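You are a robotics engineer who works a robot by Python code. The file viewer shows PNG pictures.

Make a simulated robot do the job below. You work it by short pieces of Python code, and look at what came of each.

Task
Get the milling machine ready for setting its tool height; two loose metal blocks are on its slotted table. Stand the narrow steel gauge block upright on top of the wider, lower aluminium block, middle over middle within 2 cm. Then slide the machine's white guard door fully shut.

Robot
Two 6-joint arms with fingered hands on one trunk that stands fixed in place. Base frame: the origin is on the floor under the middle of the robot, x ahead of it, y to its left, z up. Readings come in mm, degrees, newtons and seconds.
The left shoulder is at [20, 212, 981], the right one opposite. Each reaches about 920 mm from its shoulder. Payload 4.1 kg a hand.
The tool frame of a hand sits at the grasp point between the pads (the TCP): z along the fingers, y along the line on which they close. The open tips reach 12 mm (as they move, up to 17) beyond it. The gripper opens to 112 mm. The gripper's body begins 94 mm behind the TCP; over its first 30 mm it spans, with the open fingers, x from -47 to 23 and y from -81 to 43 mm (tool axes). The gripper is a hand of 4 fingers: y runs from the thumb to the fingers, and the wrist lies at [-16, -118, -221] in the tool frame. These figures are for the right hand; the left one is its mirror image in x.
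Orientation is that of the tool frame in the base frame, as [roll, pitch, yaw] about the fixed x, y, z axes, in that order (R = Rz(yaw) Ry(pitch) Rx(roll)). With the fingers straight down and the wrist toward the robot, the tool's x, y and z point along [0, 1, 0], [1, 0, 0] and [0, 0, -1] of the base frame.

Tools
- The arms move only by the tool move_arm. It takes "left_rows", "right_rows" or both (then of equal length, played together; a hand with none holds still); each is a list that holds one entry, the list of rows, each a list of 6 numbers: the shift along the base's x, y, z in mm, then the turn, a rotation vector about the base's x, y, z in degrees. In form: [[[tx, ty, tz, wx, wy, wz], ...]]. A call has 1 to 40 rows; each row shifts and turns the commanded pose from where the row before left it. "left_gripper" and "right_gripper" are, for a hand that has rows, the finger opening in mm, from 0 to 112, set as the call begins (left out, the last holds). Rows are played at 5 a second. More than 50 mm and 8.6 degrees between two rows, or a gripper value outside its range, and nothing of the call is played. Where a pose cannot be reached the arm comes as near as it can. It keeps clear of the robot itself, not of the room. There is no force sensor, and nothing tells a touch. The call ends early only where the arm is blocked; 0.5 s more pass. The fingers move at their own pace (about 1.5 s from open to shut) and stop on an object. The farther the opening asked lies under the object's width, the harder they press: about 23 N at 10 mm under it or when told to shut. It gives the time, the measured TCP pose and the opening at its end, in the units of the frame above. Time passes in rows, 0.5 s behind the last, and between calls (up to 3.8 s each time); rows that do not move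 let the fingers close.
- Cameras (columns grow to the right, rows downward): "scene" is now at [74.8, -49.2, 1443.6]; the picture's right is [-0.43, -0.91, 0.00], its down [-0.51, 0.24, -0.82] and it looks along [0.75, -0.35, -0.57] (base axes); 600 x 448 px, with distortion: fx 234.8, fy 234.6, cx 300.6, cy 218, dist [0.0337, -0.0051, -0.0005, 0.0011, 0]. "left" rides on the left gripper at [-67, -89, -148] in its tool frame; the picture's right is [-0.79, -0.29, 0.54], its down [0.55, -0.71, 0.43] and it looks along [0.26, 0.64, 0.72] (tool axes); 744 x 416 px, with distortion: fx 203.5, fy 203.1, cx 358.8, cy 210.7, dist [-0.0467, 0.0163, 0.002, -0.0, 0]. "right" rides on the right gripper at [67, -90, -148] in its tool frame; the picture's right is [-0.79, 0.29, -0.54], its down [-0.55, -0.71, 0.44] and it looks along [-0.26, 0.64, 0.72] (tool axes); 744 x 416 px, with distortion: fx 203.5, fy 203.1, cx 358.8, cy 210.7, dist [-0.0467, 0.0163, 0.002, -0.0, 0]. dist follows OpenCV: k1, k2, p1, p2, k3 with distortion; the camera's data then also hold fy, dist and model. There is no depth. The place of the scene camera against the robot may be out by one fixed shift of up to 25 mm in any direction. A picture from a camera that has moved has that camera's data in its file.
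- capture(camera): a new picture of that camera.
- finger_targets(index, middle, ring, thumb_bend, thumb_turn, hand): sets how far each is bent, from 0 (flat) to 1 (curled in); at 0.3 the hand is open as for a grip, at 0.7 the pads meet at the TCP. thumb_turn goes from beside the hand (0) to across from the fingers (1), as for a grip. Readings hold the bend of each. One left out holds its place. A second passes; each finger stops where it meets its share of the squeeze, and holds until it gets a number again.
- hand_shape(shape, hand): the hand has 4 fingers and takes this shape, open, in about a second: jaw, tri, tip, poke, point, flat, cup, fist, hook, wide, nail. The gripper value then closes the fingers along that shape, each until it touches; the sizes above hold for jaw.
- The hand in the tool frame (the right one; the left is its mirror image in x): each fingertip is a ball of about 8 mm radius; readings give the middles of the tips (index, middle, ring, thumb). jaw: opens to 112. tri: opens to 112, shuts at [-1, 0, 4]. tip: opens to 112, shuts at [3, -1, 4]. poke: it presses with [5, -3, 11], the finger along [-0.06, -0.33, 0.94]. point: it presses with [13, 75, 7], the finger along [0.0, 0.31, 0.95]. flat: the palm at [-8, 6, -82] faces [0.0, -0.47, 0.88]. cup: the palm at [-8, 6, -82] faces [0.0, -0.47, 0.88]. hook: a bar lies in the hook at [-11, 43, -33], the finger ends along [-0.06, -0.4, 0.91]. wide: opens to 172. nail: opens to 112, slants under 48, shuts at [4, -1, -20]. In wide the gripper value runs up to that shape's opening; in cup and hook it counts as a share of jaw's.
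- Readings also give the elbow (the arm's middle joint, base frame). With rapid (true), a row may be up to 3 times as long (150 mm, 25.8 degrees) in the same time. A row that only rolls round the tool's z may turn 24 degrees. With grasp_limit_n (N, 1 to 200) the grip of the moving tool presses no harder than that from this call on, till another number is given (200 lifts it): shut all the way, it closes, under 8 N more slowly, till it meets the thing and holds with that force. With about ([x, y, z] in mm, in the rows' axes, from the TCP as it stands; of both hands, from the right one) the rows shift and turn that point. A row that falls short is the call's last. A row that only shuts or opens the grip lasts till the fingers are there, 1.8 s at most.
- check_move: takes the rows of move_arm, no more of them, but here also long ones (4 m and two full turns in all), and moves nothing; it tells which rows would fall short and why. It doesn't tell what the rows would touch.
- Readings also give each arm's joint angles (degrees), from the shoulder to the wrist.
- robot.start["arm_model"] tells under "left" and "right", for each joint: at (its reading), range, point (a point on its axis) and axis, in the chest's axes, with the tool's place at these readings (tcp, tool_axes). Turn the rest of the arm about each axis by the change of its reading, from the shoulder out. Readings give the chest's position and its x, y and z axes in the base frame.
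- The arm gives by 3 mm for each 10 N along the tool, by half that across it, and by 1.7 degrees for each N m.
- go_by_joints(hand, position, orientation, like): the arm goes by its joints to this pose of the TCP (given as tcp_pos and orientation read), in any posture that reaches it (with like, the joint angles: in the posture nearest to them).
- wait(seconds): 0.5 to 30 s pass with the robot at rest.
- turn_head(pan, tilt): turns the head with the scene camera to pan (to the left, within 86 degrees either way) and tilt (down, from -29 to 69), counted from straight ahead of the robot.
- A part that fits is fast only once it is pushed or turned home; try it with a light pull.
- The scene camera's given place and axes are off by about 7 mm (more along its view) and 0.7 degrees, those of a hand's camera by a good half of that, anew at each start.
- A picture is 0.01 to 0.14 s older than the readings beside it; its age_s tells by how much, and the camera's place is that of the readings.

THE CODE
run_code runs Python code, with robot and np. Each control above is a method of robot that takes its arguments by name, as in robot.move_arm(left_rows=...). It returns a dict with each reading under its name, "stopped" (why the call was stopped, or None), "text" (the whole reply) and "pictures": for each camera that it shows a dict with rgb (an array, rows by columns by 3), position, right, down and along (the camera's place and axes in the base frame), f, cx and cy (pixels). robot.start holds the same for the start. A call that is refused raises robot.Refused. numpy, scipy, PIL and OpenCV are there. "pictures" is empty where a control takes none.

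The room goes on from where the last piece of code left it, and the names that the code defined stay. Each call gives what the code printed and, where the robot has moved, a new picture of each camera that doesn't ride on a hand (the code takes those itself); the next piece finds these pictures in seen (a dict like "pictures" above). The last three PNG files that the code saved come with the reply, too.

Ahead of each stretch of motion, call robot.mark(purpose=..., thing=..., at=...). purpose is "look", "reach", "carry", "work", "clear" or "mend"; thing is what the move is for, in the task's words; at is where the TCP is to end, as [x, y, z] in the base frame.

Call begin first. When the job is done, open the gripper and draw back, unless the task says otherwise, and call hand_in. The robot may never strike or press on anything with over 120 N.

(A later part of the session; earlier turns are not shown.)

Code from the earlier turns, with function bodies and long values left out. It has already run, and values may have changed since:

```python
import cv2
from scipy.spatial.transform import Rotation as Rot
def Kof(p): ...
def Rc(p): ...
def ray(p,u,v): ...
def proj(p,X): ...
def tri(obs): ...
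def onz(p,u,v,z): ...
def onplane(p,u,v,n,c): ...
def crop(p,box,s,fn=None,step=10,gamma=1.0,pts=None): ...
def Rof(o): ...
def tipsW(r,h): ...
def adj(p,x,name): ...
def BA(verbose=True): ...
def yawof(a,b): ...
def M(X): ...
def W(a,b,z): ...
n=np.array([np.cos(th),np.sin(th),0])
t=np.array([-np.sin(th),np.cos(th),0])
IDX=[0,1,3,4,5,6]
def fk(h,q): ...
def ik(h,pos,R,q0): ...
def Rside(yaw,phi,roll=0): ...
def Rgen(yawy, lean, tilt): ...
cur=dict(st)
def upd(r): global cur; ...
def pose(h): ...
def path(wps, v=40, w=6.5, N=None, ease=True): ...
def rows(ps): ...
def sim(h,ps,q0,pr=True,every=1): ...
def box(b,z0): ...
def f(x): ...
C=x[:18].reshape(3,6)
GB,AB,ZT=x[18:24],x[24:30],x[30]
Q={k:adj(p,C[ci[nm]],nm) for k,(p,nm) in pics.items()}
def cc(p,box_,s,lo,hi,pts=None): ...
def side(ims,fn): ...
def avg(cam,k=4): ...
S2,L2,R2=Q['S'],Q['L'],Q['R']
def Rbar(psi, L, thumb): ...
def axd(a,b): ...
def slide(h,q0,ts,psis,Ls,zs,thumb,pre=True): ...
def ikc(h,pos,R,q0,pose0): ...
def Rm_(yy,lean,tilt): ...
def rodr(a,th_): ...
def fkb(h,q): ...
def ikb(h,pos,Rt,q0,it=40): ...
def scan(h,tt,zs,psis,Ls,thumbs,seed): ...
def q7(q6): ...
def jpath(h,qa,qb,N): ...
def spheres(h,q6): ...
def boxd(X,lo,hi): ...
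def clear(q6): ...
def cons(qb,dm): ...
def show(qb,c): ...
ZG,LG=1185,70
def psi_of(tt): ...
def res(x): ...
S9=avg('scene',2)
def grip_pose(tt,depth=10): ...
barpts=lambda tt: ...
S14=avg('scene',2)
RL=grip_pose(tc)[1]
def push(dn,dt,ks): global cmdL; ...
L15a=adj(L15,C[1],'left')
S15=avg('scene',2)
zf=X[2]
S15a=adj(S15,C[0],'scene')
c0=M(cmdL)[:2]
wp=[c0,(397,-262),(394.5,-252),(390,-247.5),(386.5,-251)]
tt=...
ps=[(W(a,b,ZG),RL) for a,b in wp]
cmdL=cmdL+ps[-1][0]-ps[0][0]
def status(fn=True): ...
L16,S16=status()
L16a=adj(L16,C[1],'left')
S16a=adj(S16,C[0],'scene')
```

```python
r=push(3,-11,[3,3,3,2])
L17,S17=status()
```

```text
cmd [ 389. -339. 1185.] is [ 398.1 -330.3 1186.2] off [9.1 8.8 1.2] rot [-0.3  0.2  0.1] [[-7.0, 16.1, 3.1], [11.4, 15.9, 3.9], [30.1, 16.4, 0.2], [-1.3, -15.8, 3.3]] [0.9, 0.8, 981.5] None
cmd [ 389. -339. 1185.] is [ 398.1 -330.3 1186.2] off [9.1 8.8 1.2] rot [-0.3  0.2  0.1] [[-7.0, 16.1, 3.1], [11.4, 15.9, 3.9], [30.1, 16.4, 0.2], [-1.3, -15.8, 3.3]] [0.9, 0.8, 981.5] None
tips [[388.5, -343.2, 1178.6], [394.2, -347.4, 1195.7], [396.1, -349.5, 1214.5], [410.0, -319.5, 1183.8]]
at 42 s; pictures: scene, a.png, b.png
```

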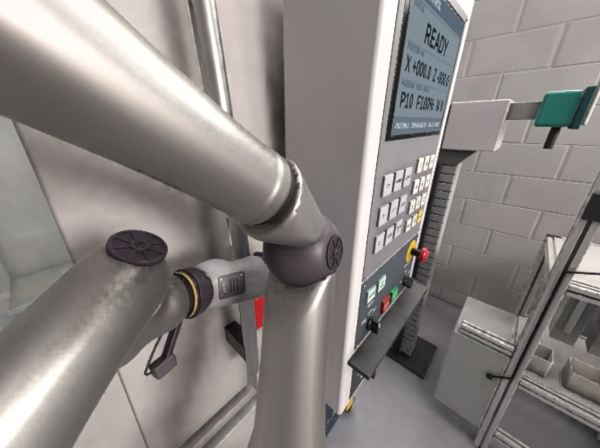

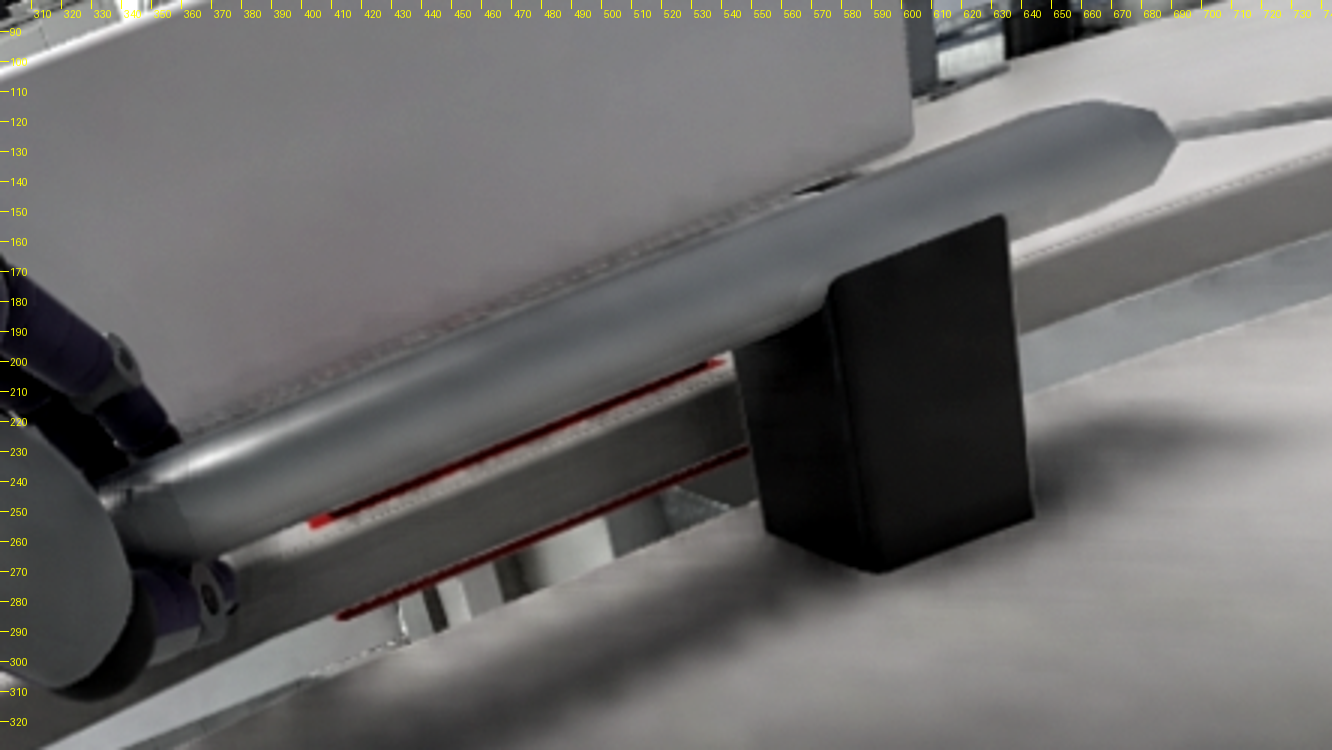

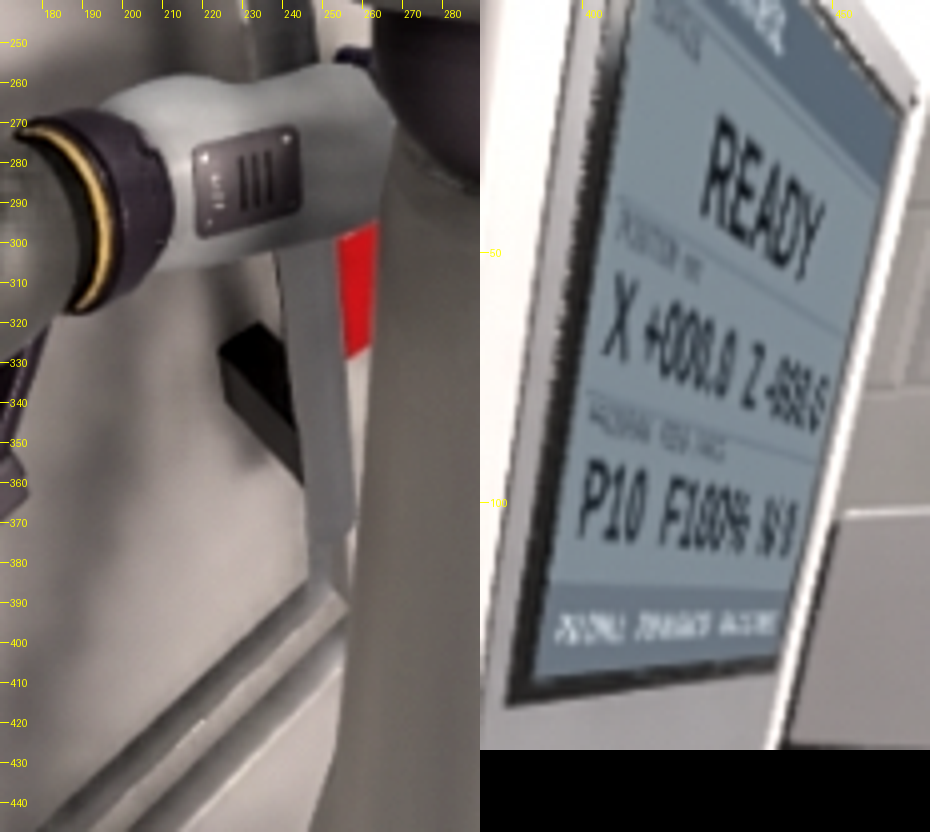

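```python
def shift(a,b,box_):
    x0,y0,x1,y1=box_
    A_=cv2.cvtColor(a['rgb'],cv2.COLOR_RGB2GRAY).astype(np.float32); B_=cv2.cvtColor(b['rgb'],cv2.COLOR_RGB2GRAY).astype(np.float32)
    w=np.array([[1,0,x0],[0,1,y0]],np.float32)
    cc_,w=cv2.findTransformECC(A_[y0:y1,x0:x1].copy(),B_,w,cv2.MOTION_TRANSLATION,(3,100,1e-6),None,1)
    return (w[:,2]-[x0,y0]).round(2),round(cc_,3)
print('14-15 bracket',shift(S14,S15,(187,338,210,375)),'ref',shift(S14,S15,(365,280,410,335)))
print('16-17 bracket',shift(S16,S17,(219,315,239,352)),'ref',shift(S16,S17,(365,280,410,335)))
print('px per 10 mm',proj(S16a,W(463,-300,1010))-proj(S16a,W(463,-290,1010)))
L17a=adj(L17,C[1],'left')
print('foot',M(onz(L17a,592.5,270.5,zf)),M(onplane(L17a,592.5,270.5,n,463.6)))
for uv in ((400,307),(500,267),(545,248),(700,187)): print('door edge',M(onplane(L17a,*uv,n,463.6)))
for uv in ((640,190),(740,156.5)): print('post back edge',M(onplane(L17a,*uv,n,448)))
R17=avg('right',2); crop(R17,(0,0,744,416),2,'a.png',step=50); crop(L17,(0,0,744,416),2,'b.png',step=50); crop(S17,(0,0,320,448),3,'c.png',step=50)
```

```text
14-15 bracket (array([ 1.  , -0.64]), 0.994) ref (array([ 0.05, -0.02]), 0.998)
16-17 bracket (array([ 0.58, -0.2 ]), 0.997) ref (array([0.11, 0.05]), 0.994)
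px per 10 mm [[ 3.7929672  -2.55177758]]
foot [ 461.8 -290.  1015.5] [ 463.6 -291.6 1013.5]
door edge [ 463.6 -335.7 1166.2]
door edge [ 463.6 -334.5 1058.7]
door edge [ 463.6 -335.  1008.2]
door edge [ 463.6 -339.4  840.8]
post back edge [ 448.  -344.1  888.9]
post back edge [ 448.1 -343.6  801. ]
at 42 s; pictures: a.png, b.png, c.png
```

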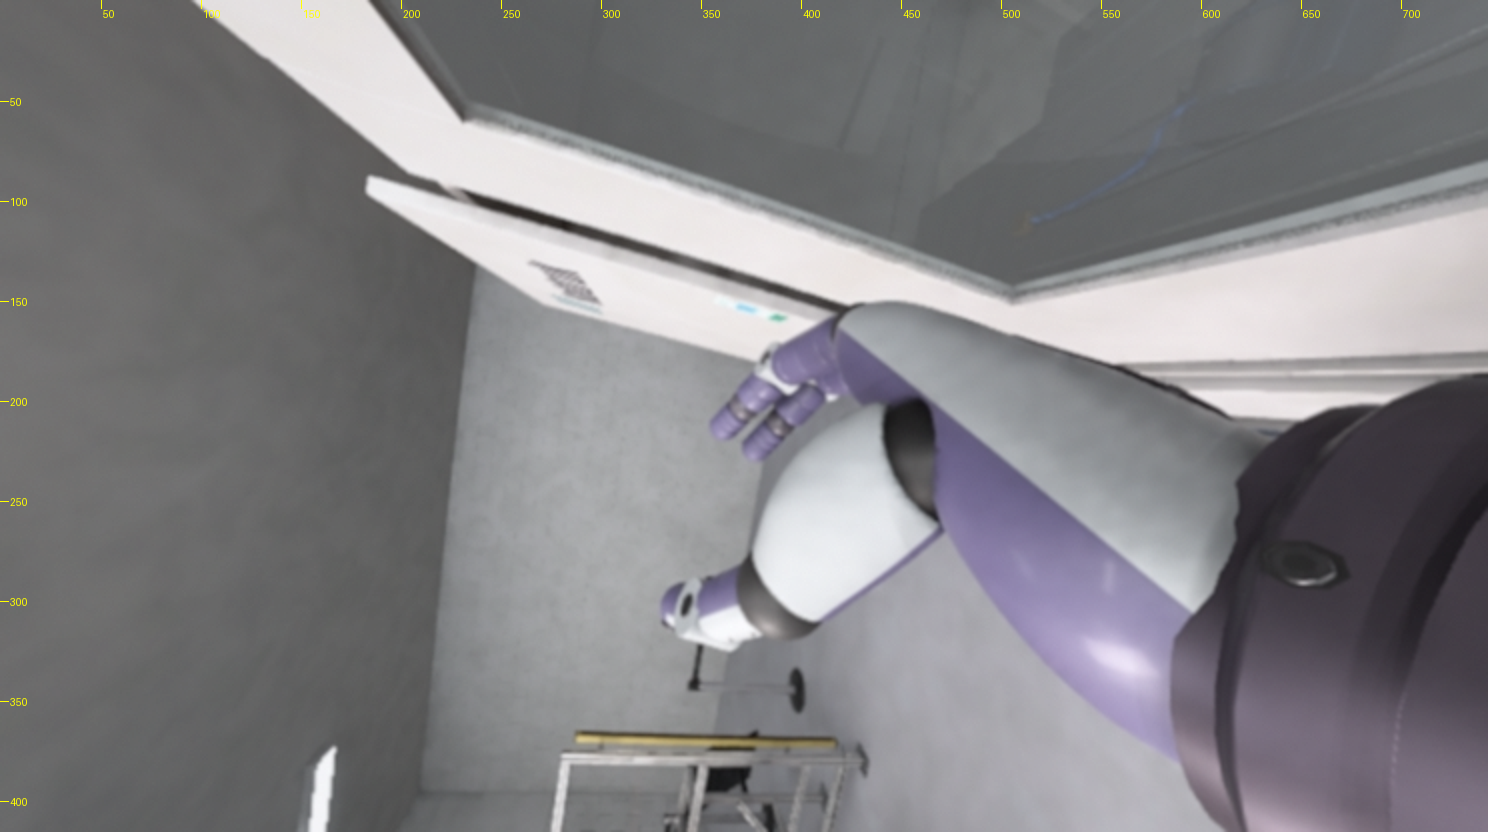

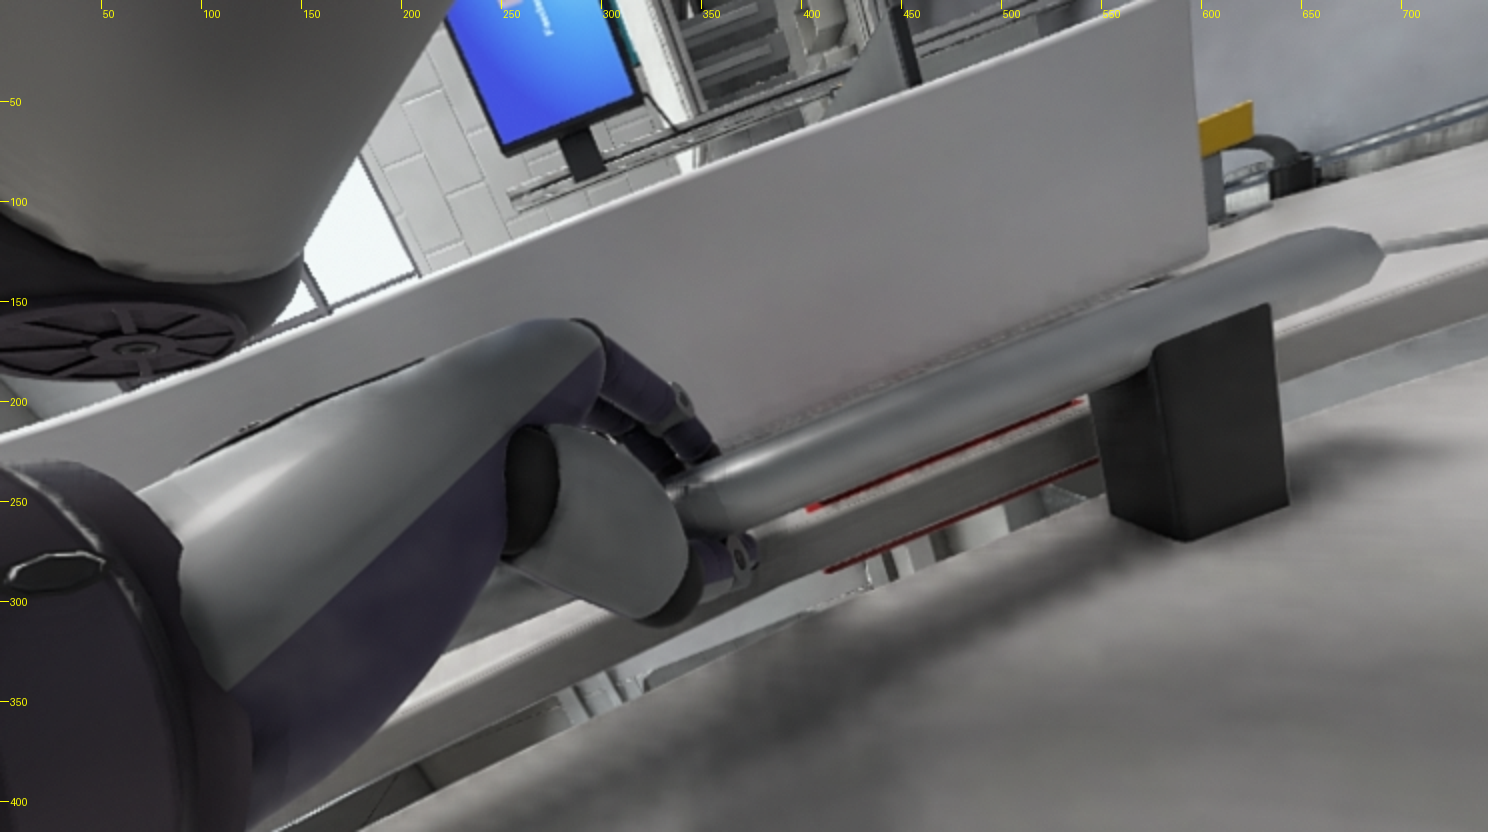

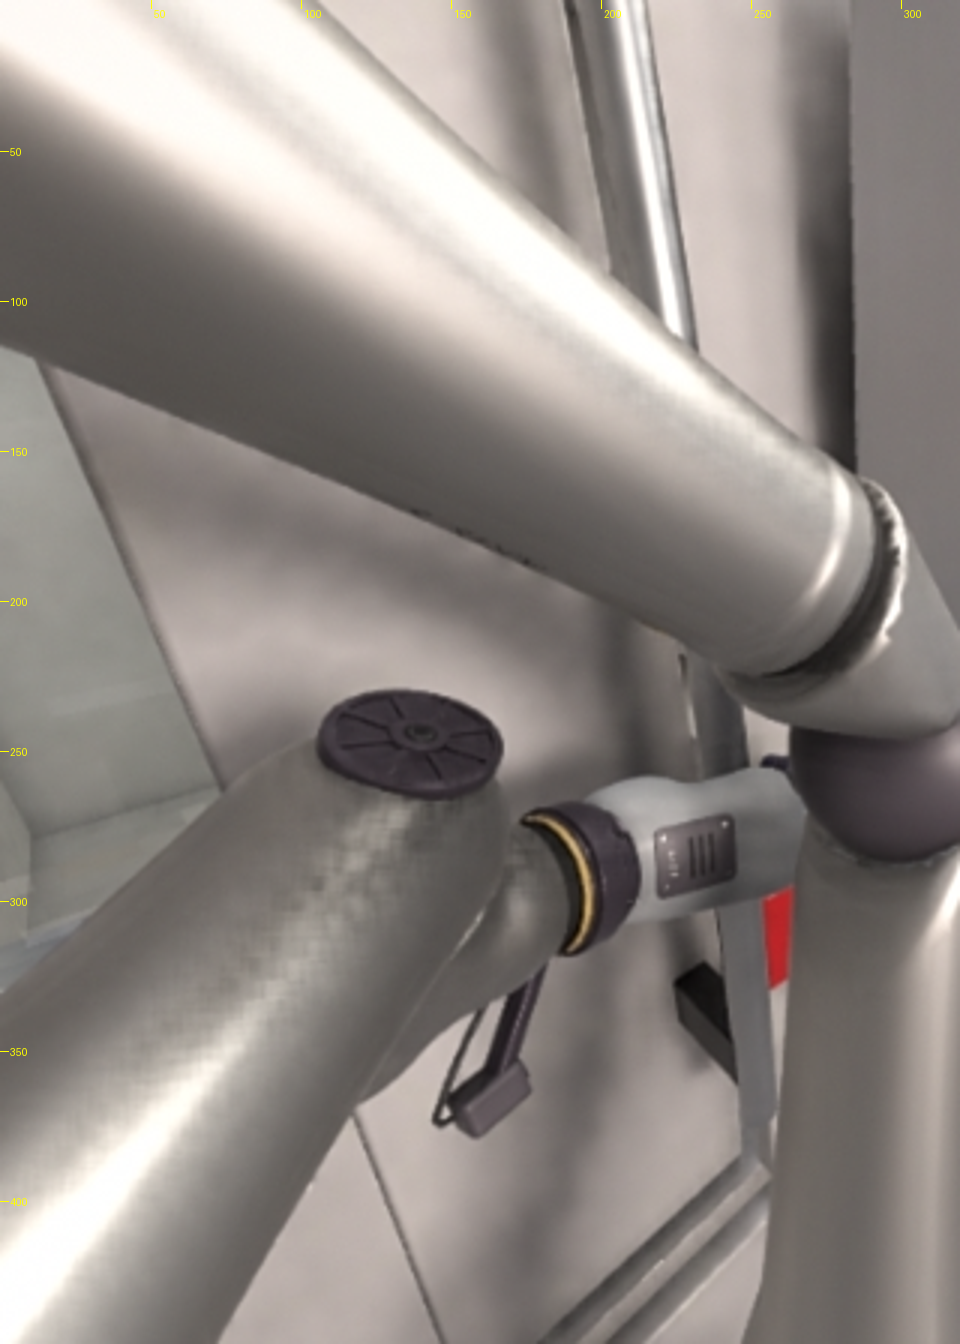

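```python
r=push(0,-4,[1,1])
L18=avg('left',2); S18=avg('scene',2); L18a=adj(L18,C[1],'left')
print('17-18 bracket',shift(S17,S18,(219,315,239,352)),'ref',shift(S17,S18,(365,280,410,335)))
cc(L18,(300,80,744,330),3,20,230).save('a.png')
```

```text
cmd [ 389. -343. 1185.] is [ 399.2 -333.7 1184.7] off [10.2  9.3 -0.3] rot [-0.3  0.3 -0.2] [[-7.0, 16.1, 3.1], [11.4, 15.9, 3.9], [30.1, 16.4, 0.2], [-0.8, -18.0, 3.6]] [-0.1, -0.7, 979.0] None
17-18 bracket (array([-0.04, -0.02]), 0.998) ref (array([ 0.01, -0.02]), 0.999)
at 43 s; pictures: scene, a.png
```

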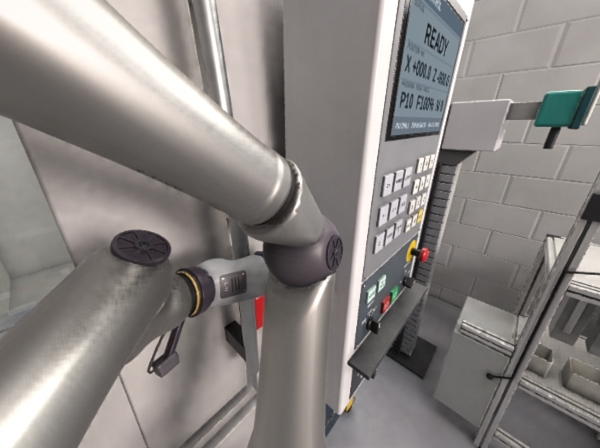

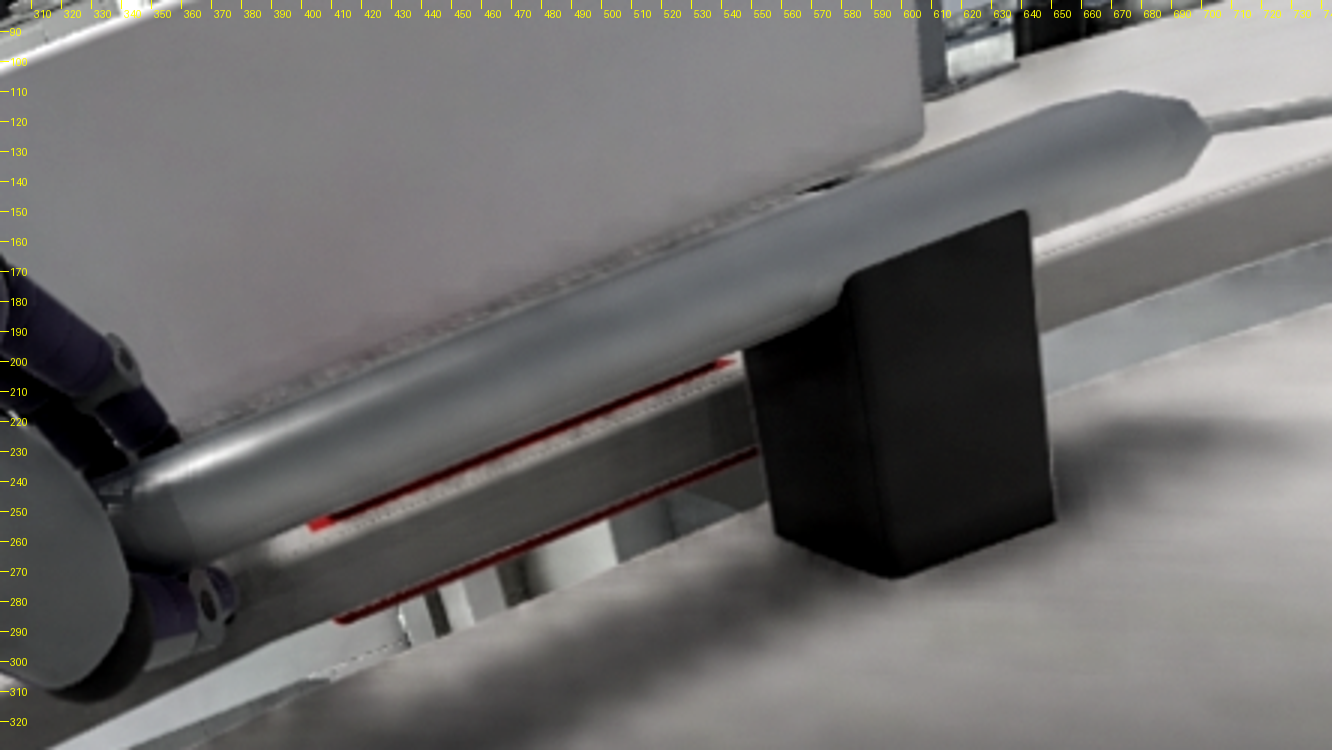

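```python
a=np.radians(-38.6); fw=np.cos(a)*n+np.sin(a)*t; lf=-np.sin(a)*n+np.cos(a)*t
bar=W(381,-306.5,ZG)
print('bar in hand',(bar-pose('left')[0])@fw,(bar-pose('left')[0])@lf)
p1=cmdL+lf*((bar-cmdL)@lf)
print(M(cmdL),M(p1))
psO=[(cmdL+(p1-cmdL)*s_,RL) for s_ in (0,0.25,0.5,0.75,1.0)]
p2=p1-58*fw
pE=W(335,-90,ZG); RE=Rbar(-33,LG,'L')
psB=path([(p1,RL),(p1-30*fw,RL),(p2,RL),(p2+55*t-4*n,RL),(pE,RE)],v=22)
ps=psO+psB[1:]
tipo=np.array([[-10.5,41,5],[11.4,41,4.4],[32,41,0.2],[0,-41,3.5],[-10,52,-25],[11,52,-25],[33,52,-25],[0,-45,-25]])
qq=cur['left_joint angles']; XR,r_,*_=spheres('right',np.array(cur['right_joint angles'])[IDX])
for p,R in ps[4:]:
    qq,e=ik('left',p,R,qq); XL,*_=spheres('left',qq[IDX]); T=(p+tipo@R.T)
    print(M(p).round(0),'bar gap',(np.linalg.norm((T-bar)[:,:2],axis=1)-24).round(0)[[0,2,3,6]],'max n',(T@n).max().round(),'arms',(np.linalg.norm(XL[0][:,None]-XR[0],axis=2)-r_[:,None]-r_).min().round())
print(robot.check_move(left_rows=[rows(ps)])['text'])
```

```text
bar in hand -31.191040811934265 9.90972293930733
[ 389. -343. 1185.] [ 403.7 -324.6 1185. ]
[ 404. -325. 1185.] bar gap [27. 33. 28. 31.] max n 432.0 arms 41.0
[ 398. -320. 1185.] bar gap [23. 29. 24. 29.] max n 426.0 arms 35.0
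[ 387. -311. 1185.] bar gap [18. 21. 18. 28.] max n 415.0 arms 25.0
[ 369. -298. 1185.] bar gap [20. 18. 18. 35.] max n 397.0 arms 10.0
[ 356. -283. 1185.] bar gap [27. 21. 29. 44.] max n 384.0 arms 2.0
[ 353. -262. 1185.] bar gap [30. 21. 50. 46.] max n 381.0 arms -0.0
[ 355. -239. 1185.] bar gap [38. 28. 73. 52.] max n 383.0 arms 0.0
[ 353. -218. 1185.] bar gap [53. 43. 95. 65.] max n 381.0 arms 3.0
[ 350. -196. 1185.] bar gap [ 70.  61. 117.  80.] max n 378.0 arms 9.0
[ 348. -175. 1185.] bar gap [ 89.  80. 139.  98.] max n 375.0 arms 19.0
[ 345. -154. 1185.] bar gap [108. 100. 160. 116.] max n 372.0 arms 31.0
[ 342. -132. 1185.] bar gap [129. 120. 182. 135.] max n 368.0 arms 45.0
[ 339. -111. 1185.] bar gap [149. 141. 204. 155.] max n 364.0 arms 60.0
[ 336.  -97. 1185.] bar gap [163. 155. 219. 168.] max n 362.0 arms 71.0
[ 335.  -90. 1185.] bar gap [170. 162. 226. 174.] max n 360.0 arms 76.0
every row is in reach
left fingertips at the last pose, as now bent (base frame): [[202.0, -279.0, 1177.0], [204.0, -285.0, 1194.0], [204.0, -288.0, 1213.0], [234.0, -268.0, 1183.0]]
at 43 s; pictures: scene
```

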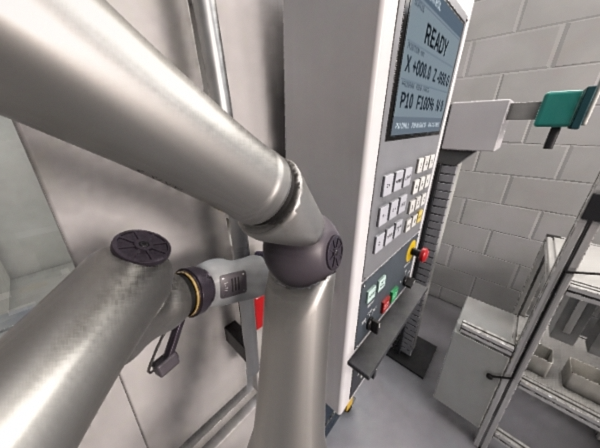

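```python
p2=p1-54*fw
pE=W(340,-80,ZG)
psB=path([(p1,RL),(p1-28*fw,RL),(p2,RL),(p2+60*t+2*n,RL),(pE,RE)],v=24)
ps=psO+psB[1:]
robot.mark(purpose="clear",thing="white guard door",at=[float(x) for x in pE.round(0)])
r=upd(robot.move_arm(left_rows=[rows(ps)],left_gripper=68))
print(r['stopped'],M(r['left_tcp_pos']),M(np.array(r['left_tcp_pos'])-pE),r['left_finger_gap'],r['right_tcp_pos'])
L19=avg('left',2); S19=avg('scene',3); R19=avg('right',2)
print('18-19 bracket',shift(S18,S19,(219,315,239,352)),'ref',shift(S18,S19,(365,280,410,335)))
crop(L19,(0,0,744,416),2,'a.png',step=50); crop(S19,(0,0,480,448),2,'b.png',step=50)
```

```text
None [ 341.   -78.5 1183.4] [ 1.   1.5 -1.6] 66.8 [285.4, -19.9, 1573.2]
18-19 bracket (array([-0.34,  0.32]), 0.994) ref (array([-0.33, -0.12]), 0.983)
at 47 s; pictures: scene, a.png, b.png
```

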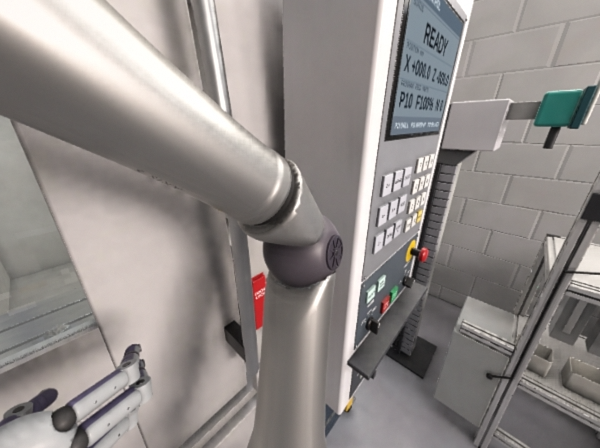

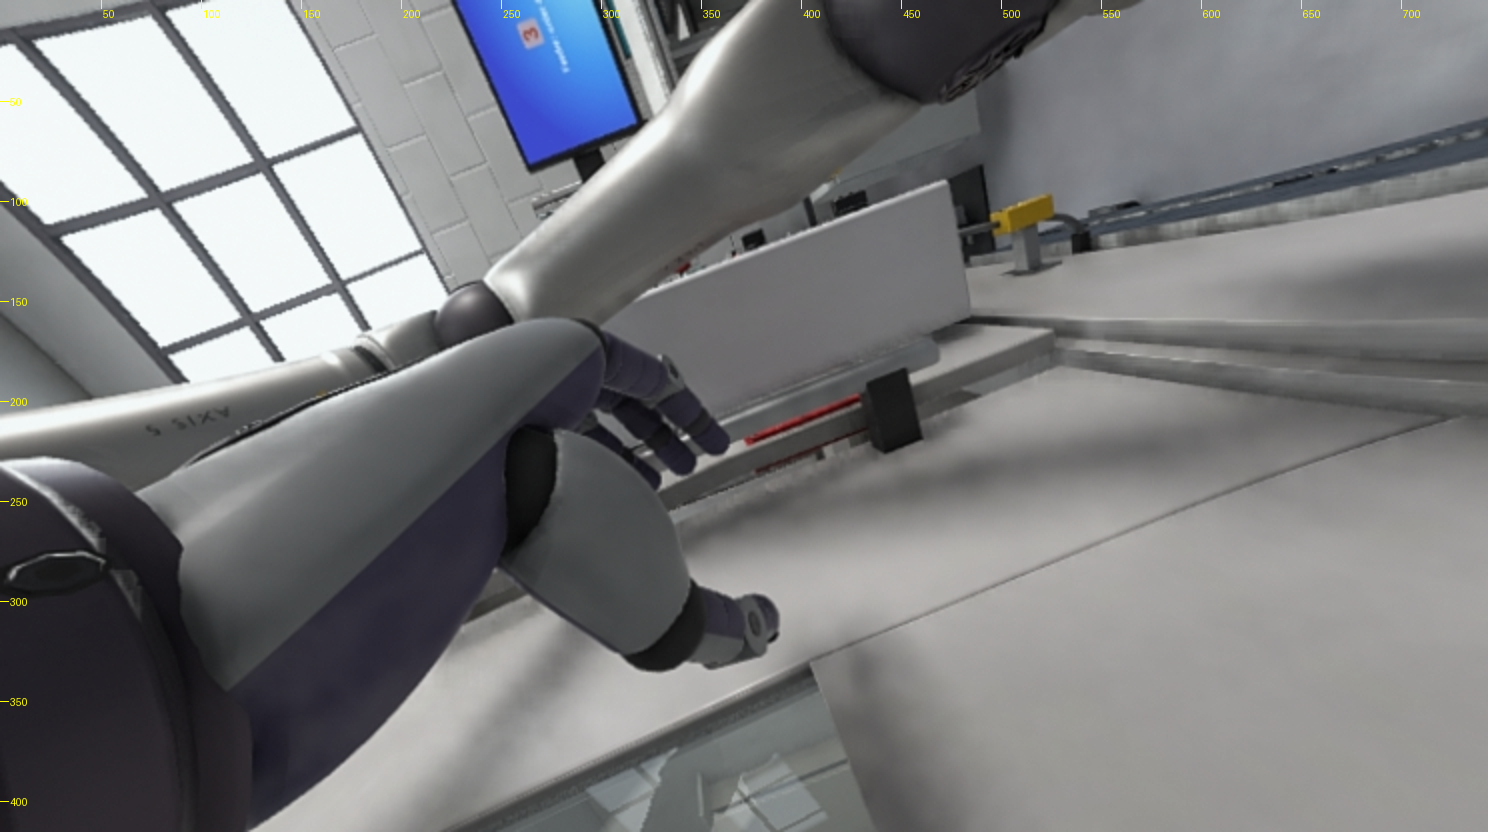

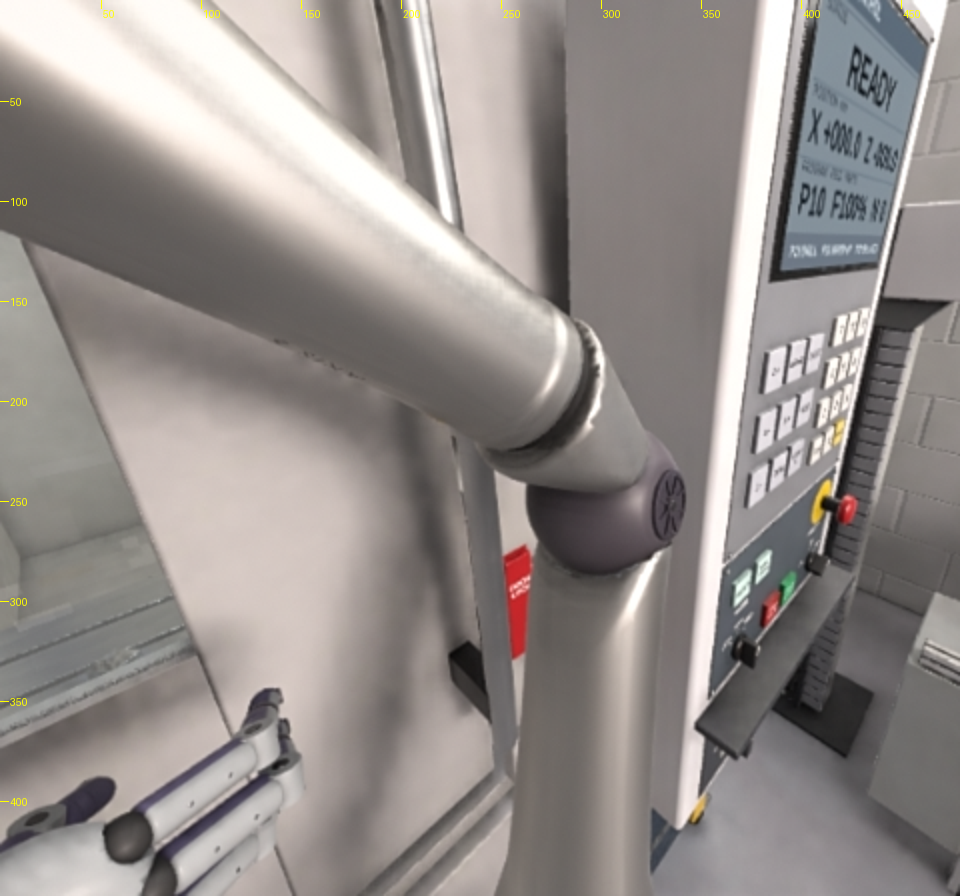

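```python
S19a=adj(S19,C[0],'scene')
side([cc(S9,(30,305,105,375),8,60,190),cc(S19,(30,305,105,375),8,110,190)],'a.png')
print(proj(adj(R19,C[2],'right'),[AB[0],AB[1],950]),proj(adj(L19,C[1],'left'),[AB[0],AB[1],950]))
L19a=adj(L19,C[1],'left')
cc(L19,(330,160,560,270),6,40,200).save('b.png')
for uv in ((480,203),(520,187)): print(M(onplane(L19a,*uv,n,463.6)))
```

```text
[[ 2337971.57555142 -1299975.93055975]] [[675.93933344 531.28895356]]
[ 463.6 -331.5  900.1]
[ 463.6 -331.5  796.9]
at 47 s; pictures: a.png, b.png
```

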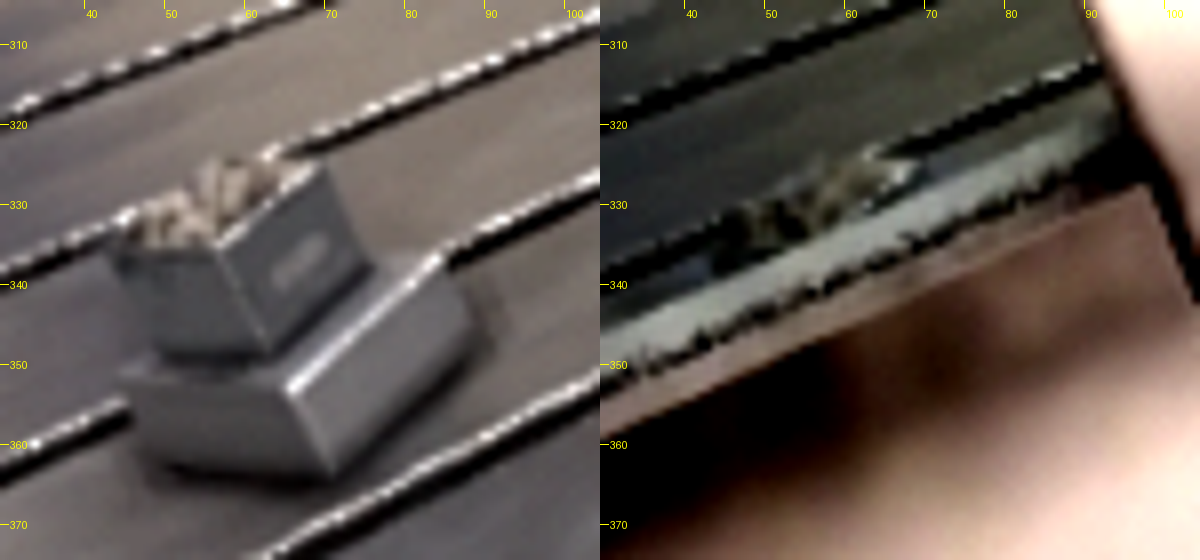

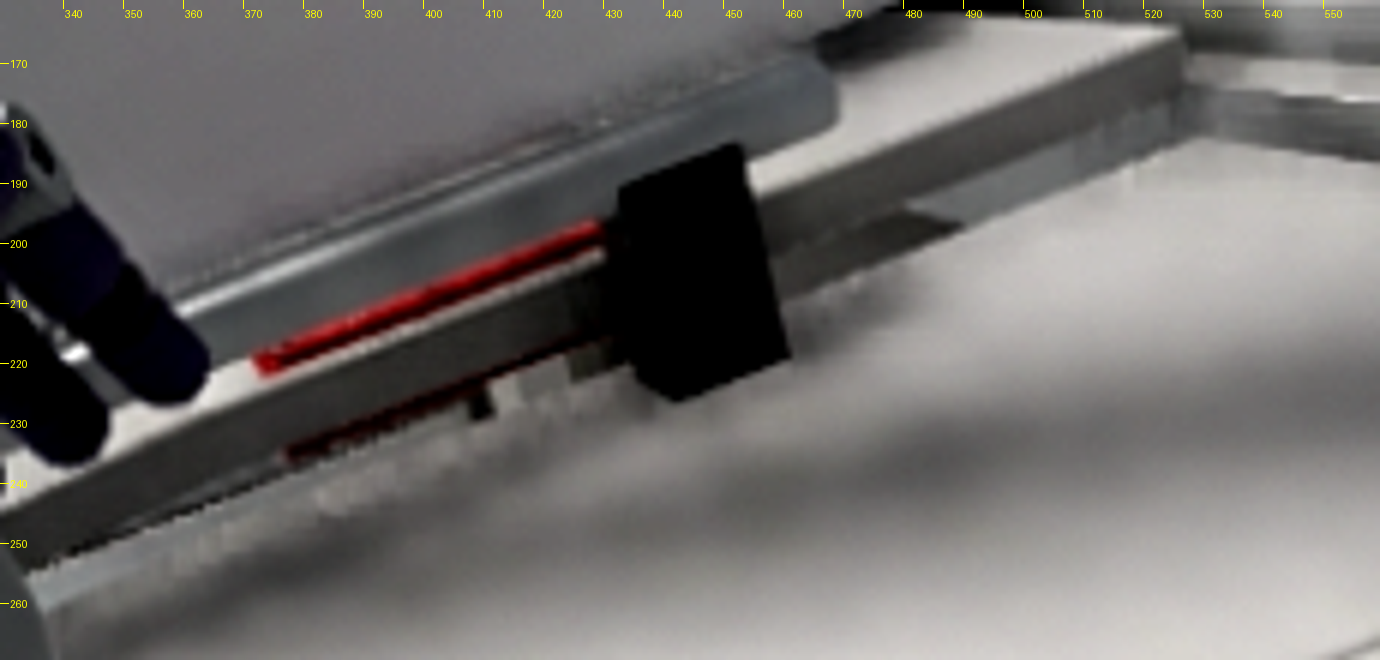

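Request:
hand_in()

```text
Handed in.
```

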